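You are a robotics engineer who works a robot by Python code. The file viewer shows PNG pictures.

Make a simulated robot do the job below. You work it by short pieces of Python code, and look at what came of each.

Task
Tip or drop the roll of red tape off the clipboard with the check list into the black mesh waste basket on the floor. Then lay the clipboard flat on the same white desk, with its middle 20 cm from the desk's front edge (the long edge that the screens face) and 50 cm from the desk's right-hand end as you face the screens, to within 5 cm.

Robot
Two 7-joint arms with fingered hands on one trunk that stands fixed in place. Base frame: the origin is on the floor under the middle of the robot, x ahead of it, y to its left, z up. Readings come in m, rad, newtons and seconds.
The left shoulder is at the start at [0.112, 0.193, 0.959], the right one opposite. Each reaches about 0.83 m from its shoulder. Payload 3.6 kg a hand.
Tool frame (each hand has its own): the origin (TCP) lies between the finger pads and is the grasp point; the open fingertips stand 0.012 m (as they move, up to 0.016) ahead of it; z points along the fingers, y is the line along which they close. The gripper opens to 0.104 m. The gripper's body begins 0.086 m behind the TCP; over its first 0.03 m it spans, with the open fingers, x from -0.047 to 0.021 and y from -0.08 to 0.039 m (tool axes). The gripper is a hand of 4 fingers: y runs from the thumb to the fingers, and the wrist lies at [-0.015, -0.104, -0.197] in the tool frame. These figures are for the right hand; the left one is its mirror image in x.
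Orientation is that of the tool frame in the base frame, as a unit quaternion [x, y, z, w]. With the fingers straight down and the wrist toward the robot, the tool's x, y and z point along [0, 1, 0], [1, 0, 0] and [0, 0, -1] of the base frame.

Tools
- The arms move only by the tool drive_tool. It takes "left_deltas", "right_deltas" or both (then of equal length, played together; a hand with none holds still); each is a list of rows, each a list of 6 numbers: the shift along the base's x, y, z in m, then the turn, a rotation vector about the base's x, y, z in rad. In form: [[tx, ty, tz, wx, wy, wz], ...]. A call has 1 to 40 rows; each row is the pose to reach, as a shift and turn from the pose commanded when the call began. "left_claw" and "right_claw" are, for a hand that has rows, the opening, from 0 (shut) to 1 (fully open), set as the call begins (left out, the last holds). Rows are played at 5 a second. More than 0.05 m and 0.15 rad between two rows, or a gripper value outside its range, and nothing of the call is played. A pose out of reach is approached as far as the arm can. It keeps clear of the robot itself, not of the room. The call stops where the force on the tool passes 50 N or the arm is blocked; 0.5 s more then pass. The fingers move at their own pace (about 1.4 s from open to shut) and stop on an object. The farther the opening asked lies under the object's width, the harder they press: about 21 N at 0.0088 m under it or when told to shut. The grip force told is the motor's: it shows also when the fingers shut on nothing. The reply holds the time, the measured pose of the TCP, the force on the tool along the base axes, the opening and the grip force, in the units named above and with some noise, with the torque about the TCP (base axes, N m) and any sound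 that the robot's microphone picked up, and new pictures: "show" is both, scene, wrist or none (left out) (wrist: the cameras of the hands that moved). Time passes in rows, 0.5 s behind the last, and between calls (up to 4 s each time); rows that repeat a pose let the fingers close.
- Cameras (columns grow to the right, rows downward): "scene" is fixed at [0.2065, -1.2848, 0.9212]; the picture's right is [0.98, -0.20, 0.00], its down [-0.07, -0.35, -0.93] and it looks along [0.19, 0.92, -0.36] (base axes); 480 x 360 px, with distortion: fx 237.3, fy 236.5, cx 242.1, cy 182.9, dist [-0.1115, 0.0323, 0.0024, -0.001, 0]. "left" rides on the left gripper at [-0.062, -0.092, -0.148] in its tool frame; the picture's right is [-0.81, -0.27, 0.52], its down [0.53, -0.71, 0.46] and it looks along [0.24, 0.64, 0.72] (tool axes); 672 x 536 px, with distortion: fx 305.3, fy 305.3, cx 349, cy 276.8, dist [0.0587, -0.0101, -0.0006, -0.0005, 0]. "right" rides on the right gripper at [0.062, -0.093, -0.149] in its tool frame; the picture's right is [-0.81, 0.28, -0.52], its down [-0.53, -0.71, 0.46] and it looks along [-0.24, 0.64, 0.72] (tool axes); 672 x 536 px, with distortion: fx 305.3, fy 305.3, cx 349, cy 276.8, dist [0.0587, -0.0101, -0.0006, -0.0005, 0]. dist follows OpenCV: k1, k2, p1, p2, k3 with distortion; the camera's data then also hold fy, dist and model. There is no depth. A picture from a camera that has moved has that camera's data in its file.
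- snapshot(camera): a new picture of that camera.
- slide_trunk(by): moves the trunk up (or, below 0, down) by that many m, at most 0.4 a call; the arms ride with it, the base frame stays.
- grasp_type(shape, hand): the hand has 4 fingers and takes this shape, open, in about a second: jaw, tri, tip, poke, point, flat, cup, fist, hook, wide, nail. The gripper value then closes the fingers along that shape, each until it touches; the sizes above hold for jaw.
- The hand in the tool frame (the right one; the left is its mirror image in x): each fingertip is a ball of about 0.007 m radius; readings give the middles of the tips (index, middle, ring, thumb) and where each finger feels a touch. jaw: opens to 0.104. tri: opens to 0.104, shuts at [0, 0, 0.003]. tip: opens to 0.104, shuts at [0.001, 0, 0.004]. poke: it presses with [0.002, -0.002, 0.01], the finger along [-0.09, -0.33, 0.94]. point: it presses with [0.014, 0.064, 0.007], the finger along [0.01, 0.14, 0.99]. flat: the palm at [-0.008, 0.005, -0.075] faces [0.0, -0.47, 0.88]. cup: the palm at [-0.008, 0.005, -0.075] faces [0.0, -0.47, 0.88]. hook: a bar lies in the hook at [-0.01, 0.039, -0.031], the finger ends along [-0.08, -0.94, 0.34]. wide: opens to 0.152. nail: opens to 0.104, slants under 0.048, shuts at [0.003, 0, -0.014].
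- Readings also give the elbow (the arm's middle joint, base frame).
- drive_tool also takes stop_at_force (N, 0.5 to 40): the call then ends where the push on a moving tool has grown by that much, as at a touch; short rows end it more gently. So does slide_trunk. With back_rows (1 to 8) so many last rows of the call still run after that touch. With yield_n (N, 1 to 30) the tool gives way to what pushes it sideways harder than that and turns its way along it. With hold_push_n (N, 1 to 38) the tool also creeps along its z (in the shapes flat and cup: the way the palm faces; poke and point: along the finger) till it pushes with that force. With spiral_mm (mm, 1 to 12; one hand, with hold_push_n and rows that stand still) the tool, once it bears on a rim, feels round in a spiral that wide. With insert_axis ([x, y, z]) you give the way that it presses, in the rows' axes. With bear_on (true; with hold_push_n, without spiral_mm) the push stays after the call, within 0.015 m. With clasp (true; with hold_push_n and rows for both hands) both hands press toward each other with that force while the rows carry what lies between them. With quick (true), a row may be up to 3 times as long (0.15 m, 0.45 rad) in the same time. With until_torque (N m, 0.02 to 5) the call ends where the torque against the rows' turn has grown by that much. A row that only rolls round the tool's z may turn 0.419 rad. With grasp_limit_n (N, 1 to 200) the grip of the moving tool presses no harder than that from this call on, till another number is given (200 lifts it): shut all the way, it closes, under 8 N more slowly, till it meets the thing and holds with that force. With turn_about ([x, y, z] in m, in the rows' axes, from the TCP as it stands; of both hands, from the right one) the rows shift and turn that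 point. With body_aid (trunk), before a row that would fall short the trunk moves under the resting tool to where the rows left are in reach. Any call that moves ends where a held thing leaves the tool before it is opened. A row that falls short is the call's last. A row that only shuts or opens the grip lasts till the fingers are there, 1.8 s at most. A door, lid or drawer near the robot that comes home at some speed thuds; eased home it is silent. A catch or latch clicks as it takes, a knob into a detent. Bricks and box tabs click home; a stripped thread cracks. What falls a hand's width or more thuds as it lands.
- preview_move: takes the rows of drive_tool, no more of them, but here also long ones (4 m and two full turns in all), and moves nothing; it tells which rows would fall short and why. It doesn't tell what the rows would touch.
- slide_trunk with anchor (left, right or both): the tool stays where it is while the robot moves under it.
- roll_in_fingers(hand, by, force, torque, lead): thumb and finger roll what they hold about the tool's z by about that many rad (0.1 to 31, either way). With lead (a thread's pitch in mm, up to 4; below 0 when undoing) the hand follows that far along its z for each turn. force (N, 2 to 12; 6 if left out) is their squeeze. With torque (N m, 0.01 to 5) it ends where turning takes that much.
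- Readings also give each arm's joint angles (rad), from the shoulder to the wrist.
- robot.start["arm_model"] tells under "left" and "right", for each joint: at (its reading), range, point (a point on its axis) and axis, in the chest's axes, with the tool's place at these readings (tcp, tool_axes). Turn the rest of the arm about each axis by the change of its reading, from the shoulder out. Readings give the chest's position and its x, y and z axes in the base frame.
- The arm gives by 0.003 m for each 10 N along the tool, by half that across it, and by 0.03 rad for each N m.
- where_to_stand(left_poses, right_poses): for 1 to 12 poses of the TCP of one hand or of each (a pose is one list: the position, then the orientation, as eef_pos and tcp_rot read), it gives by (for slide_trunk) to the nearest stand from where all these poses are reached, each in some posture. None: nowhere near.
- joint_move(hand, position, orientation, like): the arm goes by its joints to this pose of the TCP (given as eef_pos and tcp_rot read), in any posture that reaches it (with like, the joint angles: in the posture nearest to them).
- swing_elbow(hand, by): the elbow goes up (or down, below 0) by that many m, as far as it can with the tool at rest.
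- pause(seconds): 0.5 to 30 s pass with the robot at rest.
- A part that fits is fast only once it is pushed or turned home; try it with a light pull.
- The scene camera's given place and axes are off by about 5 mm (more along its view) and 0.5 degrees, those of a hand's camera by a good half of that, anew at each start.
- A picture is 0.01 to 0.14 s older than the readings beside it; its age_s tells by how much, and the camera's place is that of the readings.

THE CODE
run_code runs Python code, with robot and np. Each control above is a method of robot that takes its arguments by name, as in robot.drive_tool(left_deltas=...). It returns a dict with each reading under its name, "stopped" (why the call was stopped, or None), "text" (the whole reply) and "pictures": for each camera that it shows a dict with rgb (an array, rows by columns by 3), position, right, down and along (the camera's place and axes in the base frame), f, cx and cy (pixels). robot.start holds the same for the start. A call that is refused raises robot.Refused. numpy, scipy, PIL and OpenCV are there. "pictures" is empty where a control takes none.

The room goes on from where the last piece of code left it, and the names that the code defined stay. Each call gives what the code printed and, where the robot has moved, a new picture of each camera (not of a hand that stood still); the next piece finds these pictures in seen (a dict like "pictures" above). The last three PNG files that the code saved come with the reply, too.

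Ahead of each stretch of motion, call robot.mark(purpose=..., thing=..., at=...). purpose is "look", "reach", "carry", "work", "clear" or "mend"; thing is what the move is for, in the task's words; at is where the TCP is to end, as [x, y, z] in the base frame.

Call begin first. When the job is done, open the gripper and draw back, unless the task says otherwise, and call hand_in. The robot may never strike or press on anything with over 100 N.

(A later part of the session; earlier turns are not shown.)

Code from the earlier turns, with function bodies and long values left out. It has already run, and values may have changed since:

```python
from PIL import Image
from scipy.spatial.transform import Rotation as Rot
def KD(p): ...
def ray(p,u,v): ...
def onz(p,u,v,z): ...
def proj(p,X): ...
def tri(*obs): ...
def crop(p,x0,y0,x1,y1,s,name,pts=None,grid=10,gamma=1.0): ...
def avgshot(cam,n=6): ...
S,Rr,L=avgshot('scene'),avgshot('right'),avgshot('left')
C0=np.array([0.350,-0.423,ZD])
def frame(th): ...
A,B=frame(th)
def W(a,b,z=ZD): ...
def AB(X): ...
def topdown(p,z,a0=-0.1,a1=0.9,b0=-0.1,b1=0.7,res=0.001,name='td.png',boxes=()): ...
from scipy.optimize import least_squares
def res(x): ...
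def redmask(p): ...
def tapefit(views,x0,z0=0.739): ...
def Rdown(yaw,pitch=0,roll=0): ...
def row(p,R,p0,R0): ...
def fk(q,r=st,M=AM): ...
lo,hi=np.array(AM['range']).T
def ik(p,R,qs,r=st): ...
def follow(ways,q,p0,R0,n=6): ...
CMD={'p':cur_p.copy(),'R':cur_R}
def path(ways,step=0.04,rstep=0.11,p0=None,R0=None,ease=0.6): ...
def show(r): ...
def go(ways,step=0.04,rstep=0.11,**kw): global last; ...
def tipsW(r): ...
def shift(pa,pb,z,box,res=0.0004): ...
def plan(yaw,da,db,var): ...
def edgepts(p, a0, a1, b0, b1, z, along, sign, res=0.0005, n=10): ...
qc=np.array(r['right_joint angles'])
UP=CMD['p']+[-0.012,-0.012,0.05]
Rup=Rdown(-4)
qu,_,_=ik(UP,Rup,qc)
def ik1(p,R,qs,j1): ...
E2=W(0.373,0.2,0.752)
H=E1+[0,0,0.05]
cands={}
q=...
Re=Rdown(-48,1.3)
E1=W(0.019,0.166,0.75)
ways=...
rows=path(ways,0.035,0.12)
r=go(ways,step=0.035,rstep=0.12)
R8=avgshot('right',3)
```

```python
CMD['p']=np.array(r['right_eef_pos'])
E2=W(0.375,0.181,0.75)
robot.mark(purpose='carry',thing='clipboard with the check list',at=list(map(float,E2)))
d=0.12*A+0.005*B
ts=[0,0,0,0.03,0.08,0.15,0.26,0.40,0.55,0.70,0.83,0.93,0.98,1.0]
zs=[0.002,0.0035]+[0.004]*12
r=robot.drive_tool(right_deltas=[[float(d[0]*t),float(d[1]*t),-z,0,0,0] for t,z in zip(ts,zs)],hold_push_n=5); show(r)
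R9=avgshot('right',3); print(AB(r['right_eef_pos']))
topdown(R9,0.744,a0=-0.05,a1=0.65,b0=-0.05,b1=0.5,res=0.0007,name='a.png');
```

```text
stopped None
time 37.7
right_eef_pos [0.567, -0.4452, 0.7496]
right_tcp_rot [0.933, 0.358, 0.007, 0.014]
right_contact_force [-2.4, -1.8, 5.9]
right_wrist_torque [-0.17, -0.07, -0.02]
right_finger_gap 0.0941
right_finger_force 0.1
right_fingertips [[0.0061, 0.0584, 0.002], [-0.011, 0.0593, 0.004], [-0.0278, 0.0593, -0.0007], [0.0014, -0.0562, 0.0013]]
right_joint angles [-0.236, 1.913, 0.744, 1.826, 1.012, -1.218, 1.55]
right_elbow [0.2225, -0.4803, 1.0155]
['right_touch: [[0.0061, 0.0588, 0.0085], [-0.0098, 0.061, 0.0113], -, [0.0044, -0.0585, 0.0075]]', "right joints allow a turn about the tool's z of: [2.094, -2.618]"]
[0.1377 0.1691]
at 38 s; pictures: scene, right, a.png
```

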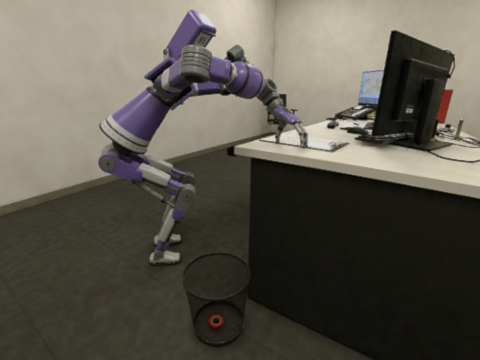

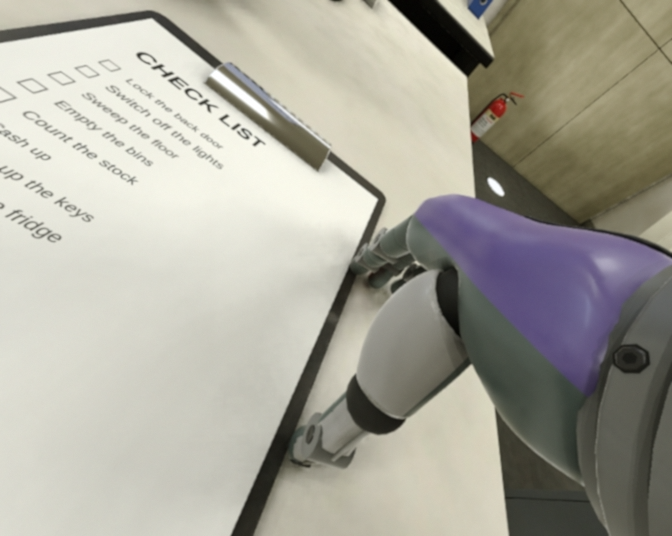

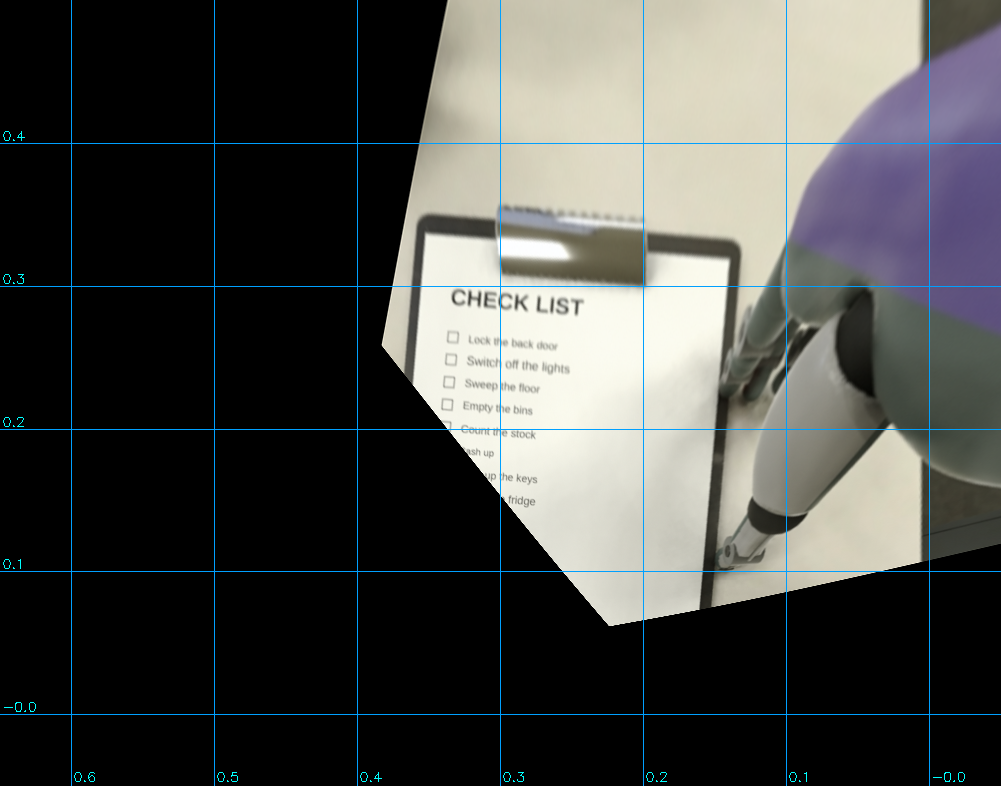

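```python
pn=np.array(r['right_eef_pos']); Rn=Rot.from_quat(r['right_tcp_rot'])
print('touch z',pn[2]+Rn.apply([[0.0061,0.0588,0.0085],[-0.0098,0.061,0.0113],[0.0044,-0.0585,0.0075]])[:,2])
cs=np.array([[0.0059,0.0575,0.003],[-0.011,0.0593,0.004],[-0.0278,0.0593,-0.0007],[0.001,-0.057,0.0013]]); rad=np.array([0.0065,0.0074,0.007,0.0066])
def Rpush(yaw,pitch,roll): 
    R=Rdown(yaw,pitch); return Rot.from_rotvec(np.radians(roll)*R.apply([0,1,0]))*R
for roll in (10,-10):
    R=Rpush(-39,2,roll); print(roll,'wrist a',AB(C0+R.apply([-0.015,-0.104,-0.197])).round(3))
sg=1 if AB(C0+Rpush(-39,2,10).apply([0,0,-0.2]))[0]<0 else -1
def lev(x):
    w=Rpush(x[0],x[1],sg*10).apply(cs); return [(w[1,2]-rad[1])-(w[3,2]-rad[3]),(w[1]@A+0.006)-(w[3]@A+0.0055)]
x=least_squares(lev,[-39,2],x_scale=100,xtol=1e-12,ftol=1e-14,gtol=1e-14).x; Rq=Rpush(x[0],x[1],sg*10); w=Rq.apply(cs)
print(x,'low points',(w[:,2]-rad).round(4),'a',(w@A).round(4))
w0=Re.apply(cs); dz=(w0[1,2]-w[1,2]); print('dz',dz)
LINE=float(w[1]@A+0.006); print('edge ahead of TCP',LINE)
rv=(Rq*Re.inv()).as_rotvec()
sa=np.array([0.004,0.012,0.024,0.038,0.054,0.071,0.089,0.107,0.122,0.132,0.136]); tt=np.clip(np.array([0.1,0.28,0.5,0.72,0.9,1,1,1,1,1,1]),0,1)
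rows=[list(map(float,np.r_[(s*A+0.004*(s/0.136)**2*B)[:2],dz*t,rv*t])) for s,t in zip(sa,tt)]
pv=robot.preview_move(right_deltas=rows+[list(map(float,np.r_[(0.255*A+0.014*B)[:2],dz,rv]))]); print(pv['text'])
```

```text
touch z [0.743  0.7402 0.7403]
10 wrist a [-0.06  -0.105]
-10 wrist a [ 0.008 -0.112]
[-39.676   2.729] low points [-0.0057 -0.0104 -0.0083 -0.0104] a [ 0.0116 -0.0046 -0.0219 -0.0041]
dz 0.0003656705357010905
edge ahead of TCP 0.0014273360024111793
every row is in reach
right fingertips at the last pose, as now bent (base frame): [[0.803, -0.302, 0.746], [0.797, -0.319, 0.746], [0.786, -0.333, 0.746], [0.716, -0.237, 0.744]]
at 40 s; pictures: scene
```

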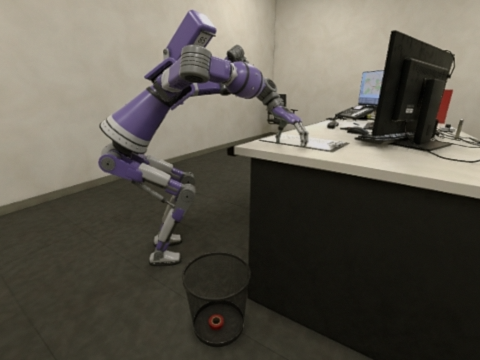

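```python
E2=W(0.384,0.182,0.75)
robot.mark(purpose='carry',thing='clipboard with the check list',at=list(map(float,E2)))
r=robot.drive_tool(right_deltas=rows,hold_push_n=5); show(r)
R10=avgshot('right',3); L10=avgshot('left',3); print(AB(r['right_eef_pos']))
topdown(R10,0.744,a0=0.05,a1=0.75,b0=-0.05,b1=0.5,res=0.0007,name='a.png');
topdown(L10,0.744,a0=0.15,a1=0.85,b0=-0.05,b1=0.5,res=0.0007,name='b.png');
```

```text
stopped None
time 42.7
right_eef_pos [0.6674, -0.351, 0.751]
right_tcp_rot [0.901, 0.423, 0.092, -0.017]
right_contact_force [-1.2, -1.6, 3.9]
right_wrist_torque [-0.07, -0.05, -0.02]
right_finger_gap 0.098
right_finger_force 0.0
right_fingertips [[0.0064, 0.0593, 0.0027], [-0.011, 0.0593, 0.004], [-0.0278, 0.0593, -0.0007], [-0.0005, -0.0603, 0.0005]]
right_joint angles [-0.403, 2.203, 0.826, 1.63, 1.077, -0.941, 1.67]
right_elbow [0.302, -0.4321, 1.0323]
['right_touch: [-, [-0.0142, 0.0626, 0.0115], -, [-0.0002, -0.0599, 0.0066]]', "right joints allow a turn about the tool's z of: [1.222, -0.698]"]
[0.2753 0.1735]
at 43 s; pictures: scene, right, a.png, b.png
```

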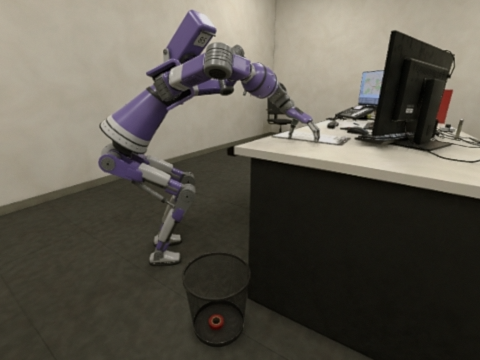

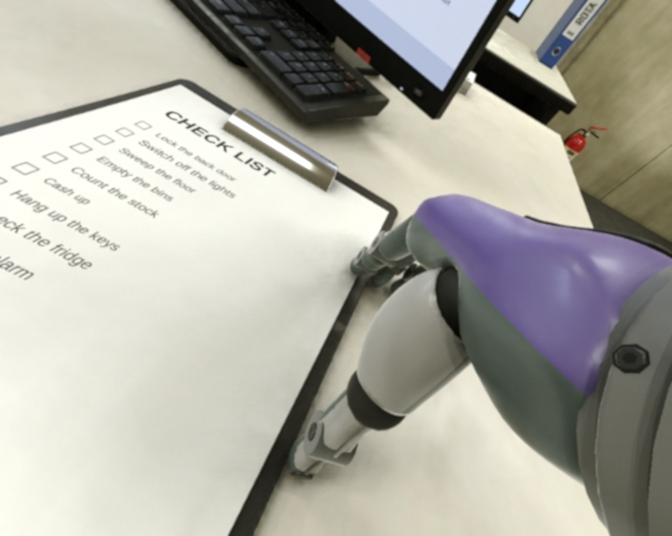

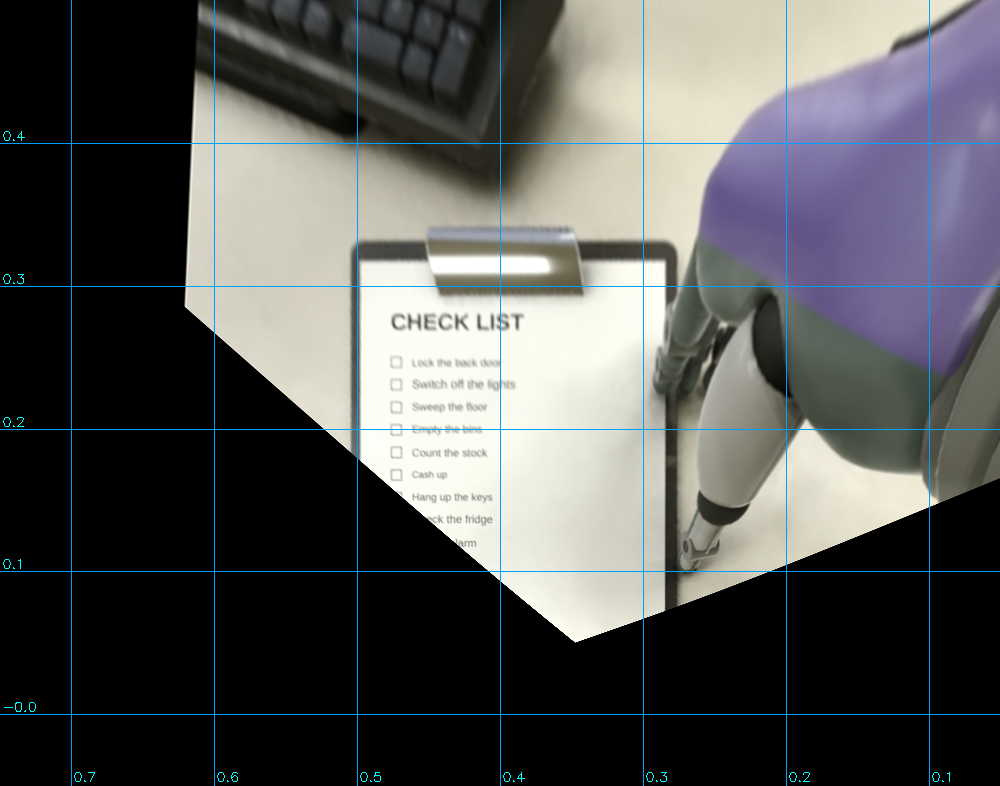

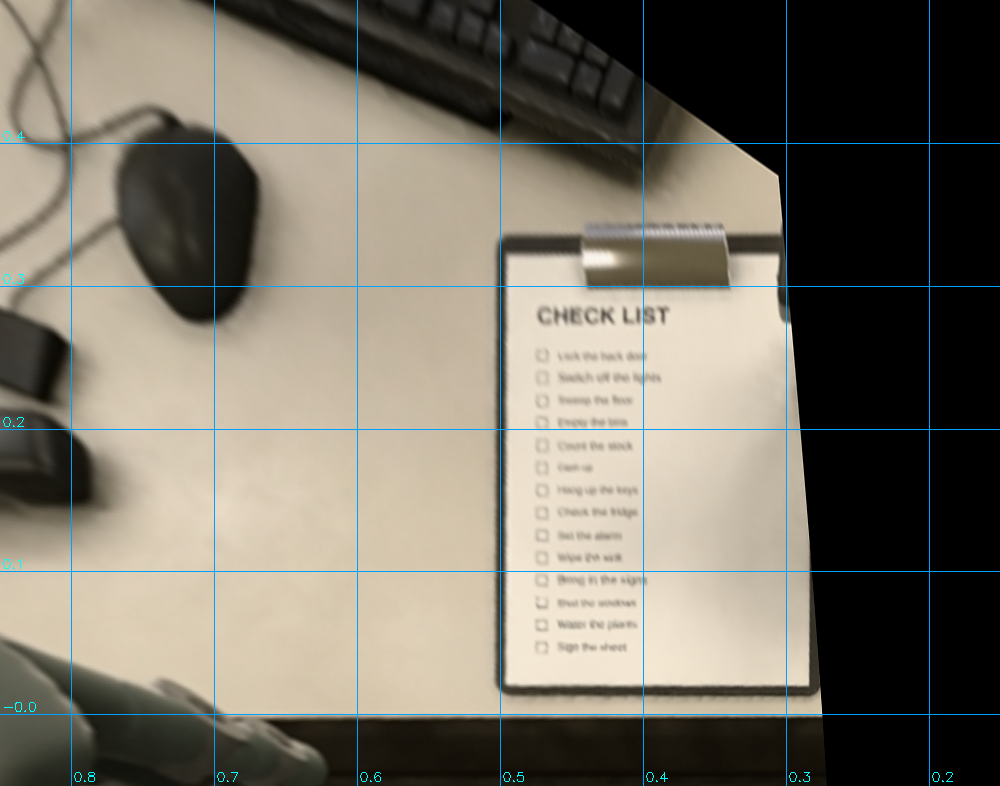

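```python
d=0.109*A+0.017*B
ts=[0.03,0.1,0.21,0.35,0.5,0.65,0.79,0.9,0.97,1.0]
rows=[[float(d[0]*t),float(d[1]*t),0,0,0,0] for t in ts]
pv=robot.preview_move(right_deltas=rows); print(pv['text'])
if 'every row is in reach' in pv['text']:
    robot.mark(purpose='carry',thing='clipboard with the check list',at=list(map(float,np.array(r['right_eef_pos'])+d)))
    r=robot.drive_tool(right_deltas=rows,hold_push_n=5); show(r)
    R11=avgshot('right',3); L11=avgshot('left',3); print(AB(r['right_eef_pos']))
    topdown(R11,0.744,a0=0.15,a1=0.85,b0=-0.05,b1=0.5,res=0.0007,name='a.png');
    topdown(L11,0.744,a0=0.15,a1=0.85,b0=-0.05,b1=0.5,res=0.0007,name='b.png');
```

```text
every row is in reach
right fingertips at the last pose, as now bent (base frame): [[0.806, -0.318, 0.75], [0.795, -0.331, 0.746], [0.784, -0.345, 0.747], [0.71, -0.248, 0.745]]
stopped None
time 45.2
right_eef_pos [0.7565, -0.2861, 0.7511]
right_tcp_rot [0.901, 0.423, 0.091, -0.016]
right_contact_force [-1.3, -1.8, 2.7]
right_wrist_torque [-0.06, 0.01, 0.01]
right_finger_gap 0.098
right_finger_force 0.0
right_fingertips [[0.0062, 0.0542, 0.0041], [-0.011, 0.0593, 0.004], [-0.0278, 0.0593, -0.0007], [-0.0005, -0.0603, 0.0005]]
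right_joint angles [-0.572, 2.553, 0.913, 1.19, 1.274, -0.897, 1.569]
right_elbow [0.3783, -0.3464, 1.0215]
['right_touch: [[0.0051, 0.0541, 0.0106], [-0.0126, 0.0614, 0.0107], -, [0.0001, -0.0601, 0.0067]]', "right joints allow a turn about the tool's z of: [0.175, -0.698]"]
[0.3842 0.1906]
at 46 s; pictures: scene, right, a.png, b.png
```

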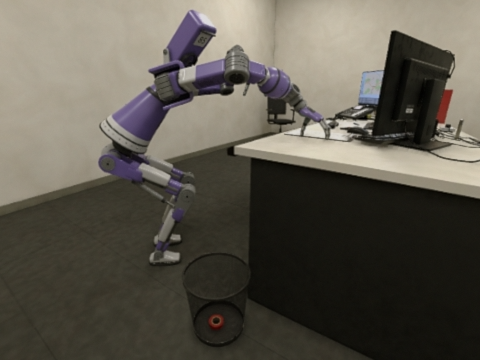

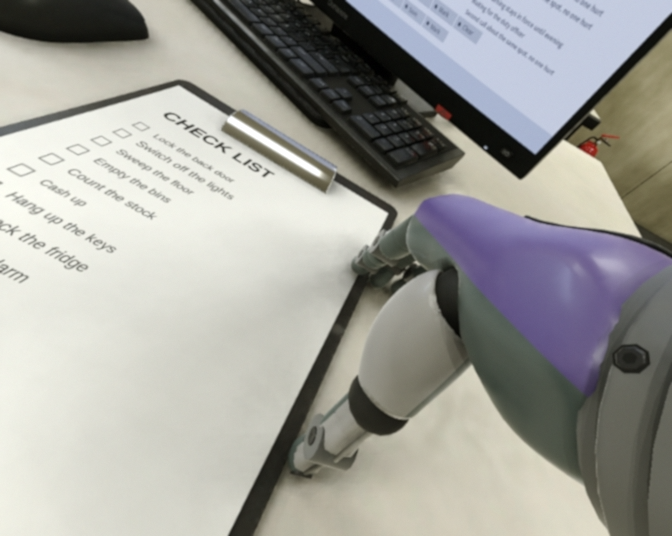

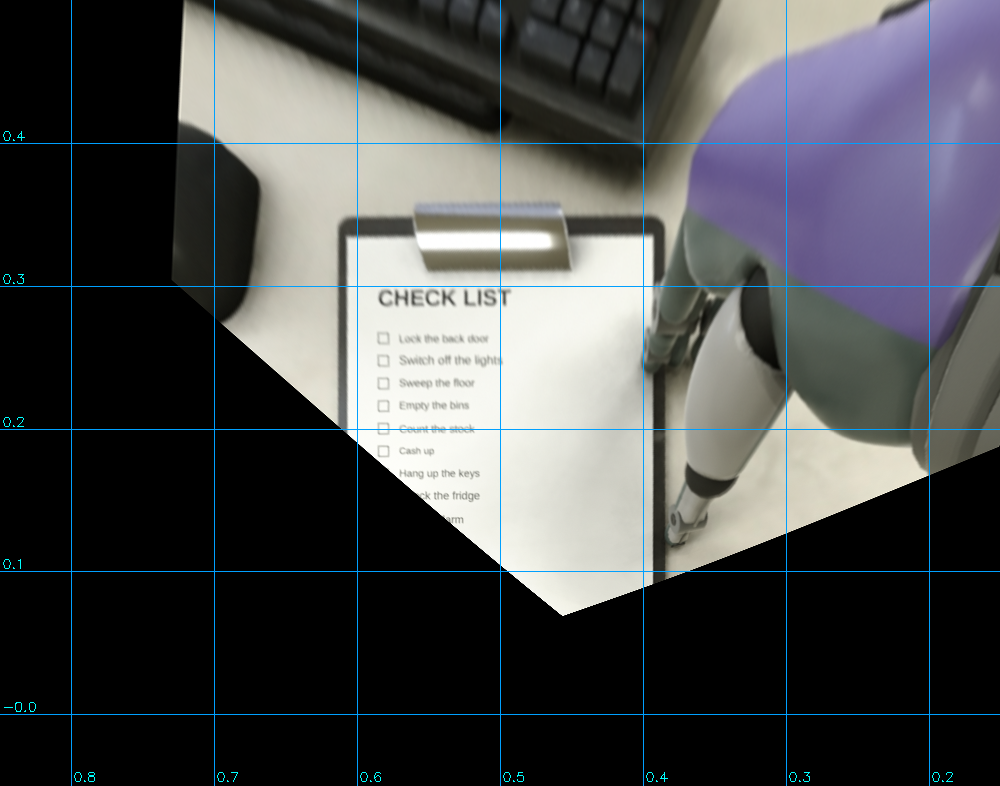

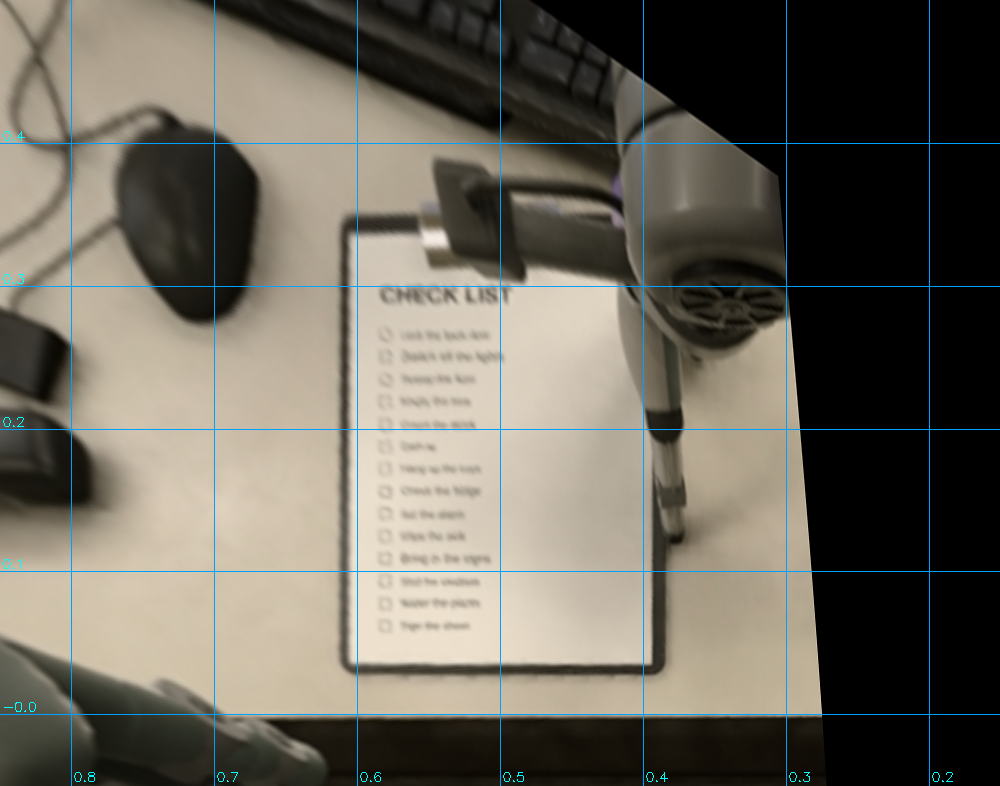

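```python
CMD['p']=np.array(r['right_eef_pos']); CMD['R']=Rq
END=W(0.2,0.06,0.88)
ways=[(CMD['p']-0.004*A+[0,0,0.02],Rq),(W(0.33,0.16,0.825),Rpush(-37,2,7)),(END,Rdown(-25))]
pv=robot.preview_move(right_deltas=path(ways,0.035)); print(pv['text'])
if 'every row is in reach' in pv['text']:
    robot.mark(purpose='clear',thing='clipboard with the check list',at=list(map(float,END)))
    r=go(ways,step=0.035)
    R12=avgshot('right',4); L12=avgshot('left',4); S12=avgshot('scene',4)
    for nm,p in (('L',L12),('R',R12)):
        l=edgepts(p,0.595,0.63,0.06,0.3,0.743,'b',-1,n=3)[:,0]; rr=edgepts(p,0.37,0.40,0.06,0.3,0.743,'b',1,n=3)[:,0]
        n_=edgepts(p,0.41,0.59,0.015,0.045,0.743,'a',1,n=3)[:,1]; f_=edgepts(p,0.57,0.60,0.335,0.365,0.743,'a',-1,n=1)[:,1]
        print(nm,l,rr,n_,f_,'middle',(np.median(l)+np.median(rr))/2,(np.median(n_)+f_[0])/2)
    topdown(L12,0.742,a0=0.1,a1=1.1,name='a.png')
    Image.fromarray(np.hstack([S['rgb'],S12['rgb']])).resize((1728,648),Image.BICUBIC).save('b.png')
```

```text
every row is in reach
right fingertips at the last pose, as now bent (base frame): [[0.589, -0.343, 0.876], [0.582, -0.358, 0.874], [0.575, -0.374, 0.878], [0.482, -0.299, 0.876]]
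10 rows
stopped None
time 50.0
right_eef_pos [0.5351, -0.3245, 0.8801]
right_tcp_rot [0.843, 0.537, 0.0, 0.002]
right_contact_force [0.3, 0.5, 0.6]
right_wrist_torque [-0.02, -0.01, -0.03]
right_finger_gap 0.1011
right_finger_force 0.1
right_fingertips [[0.0062, 0.0573, 0.0022], [-0.011, 0.0593, 0.004], [-0.0278, 0.0593, -0.0007], [0.0002, -0.06, 0.0025]]
right_joint angles [0.033, 1.944, 0.918, 2.072, 1.316, -1.395, 1.258]
right_elbow [0.2089, -0.4739, 1.0559]
["right joints allow a turn about the tool's z of: [1.92, -3.142]"]
L [0.614  0.614  0.6145] [0.385  0.3855 0.3855] [0.029  0.0285 0.0285] [0.352] middle 0.4997500000000009 0.19024999999999997
R [0.616  0.6165 0.616 ] [0.3865 0.3865 0.3865] [0.045  0.027  0.0265] [0.349] middle 0.5012500000000008 0.18799999999999997
at 50 s; pictures: scene, right, a.png, b.png
```

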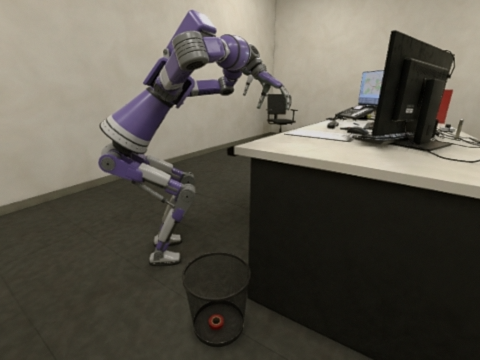

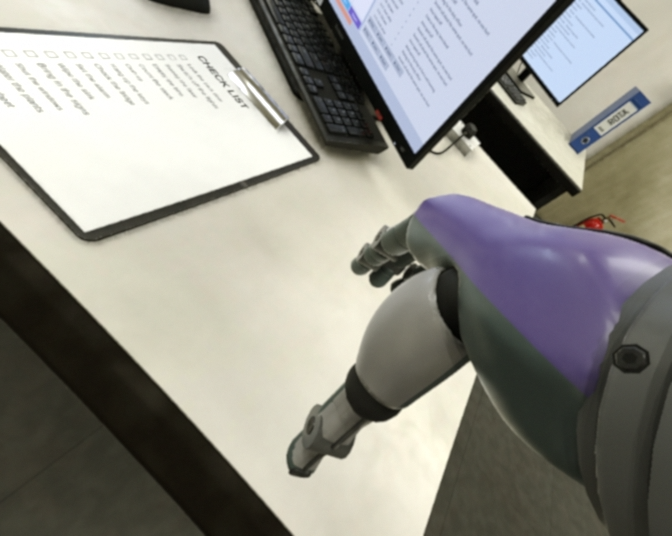

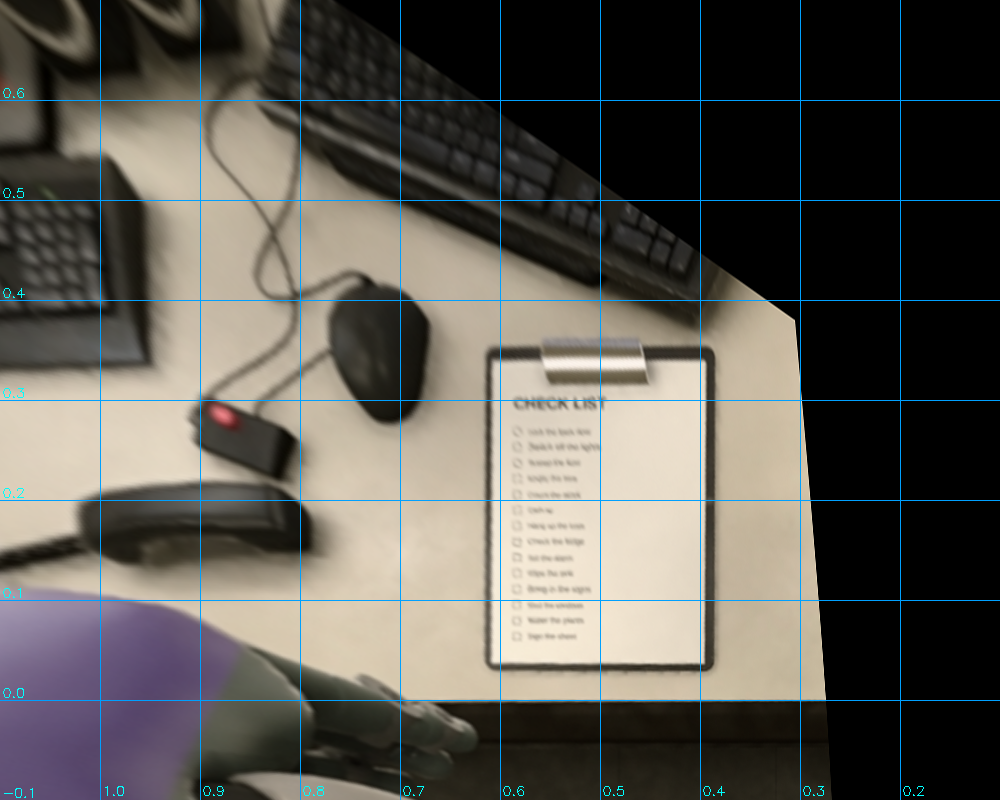

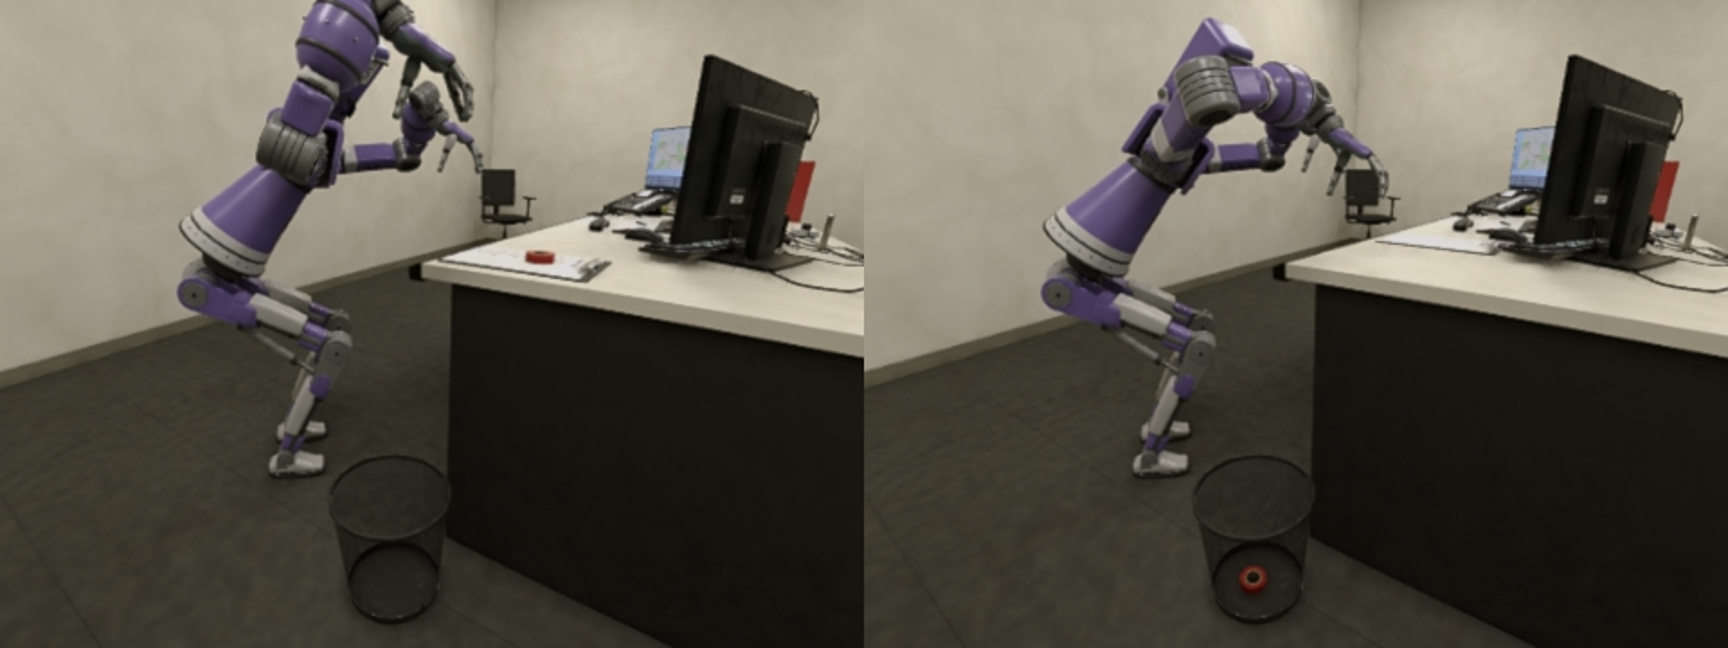

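Request:
hand_in()

```text
Handed in.
```

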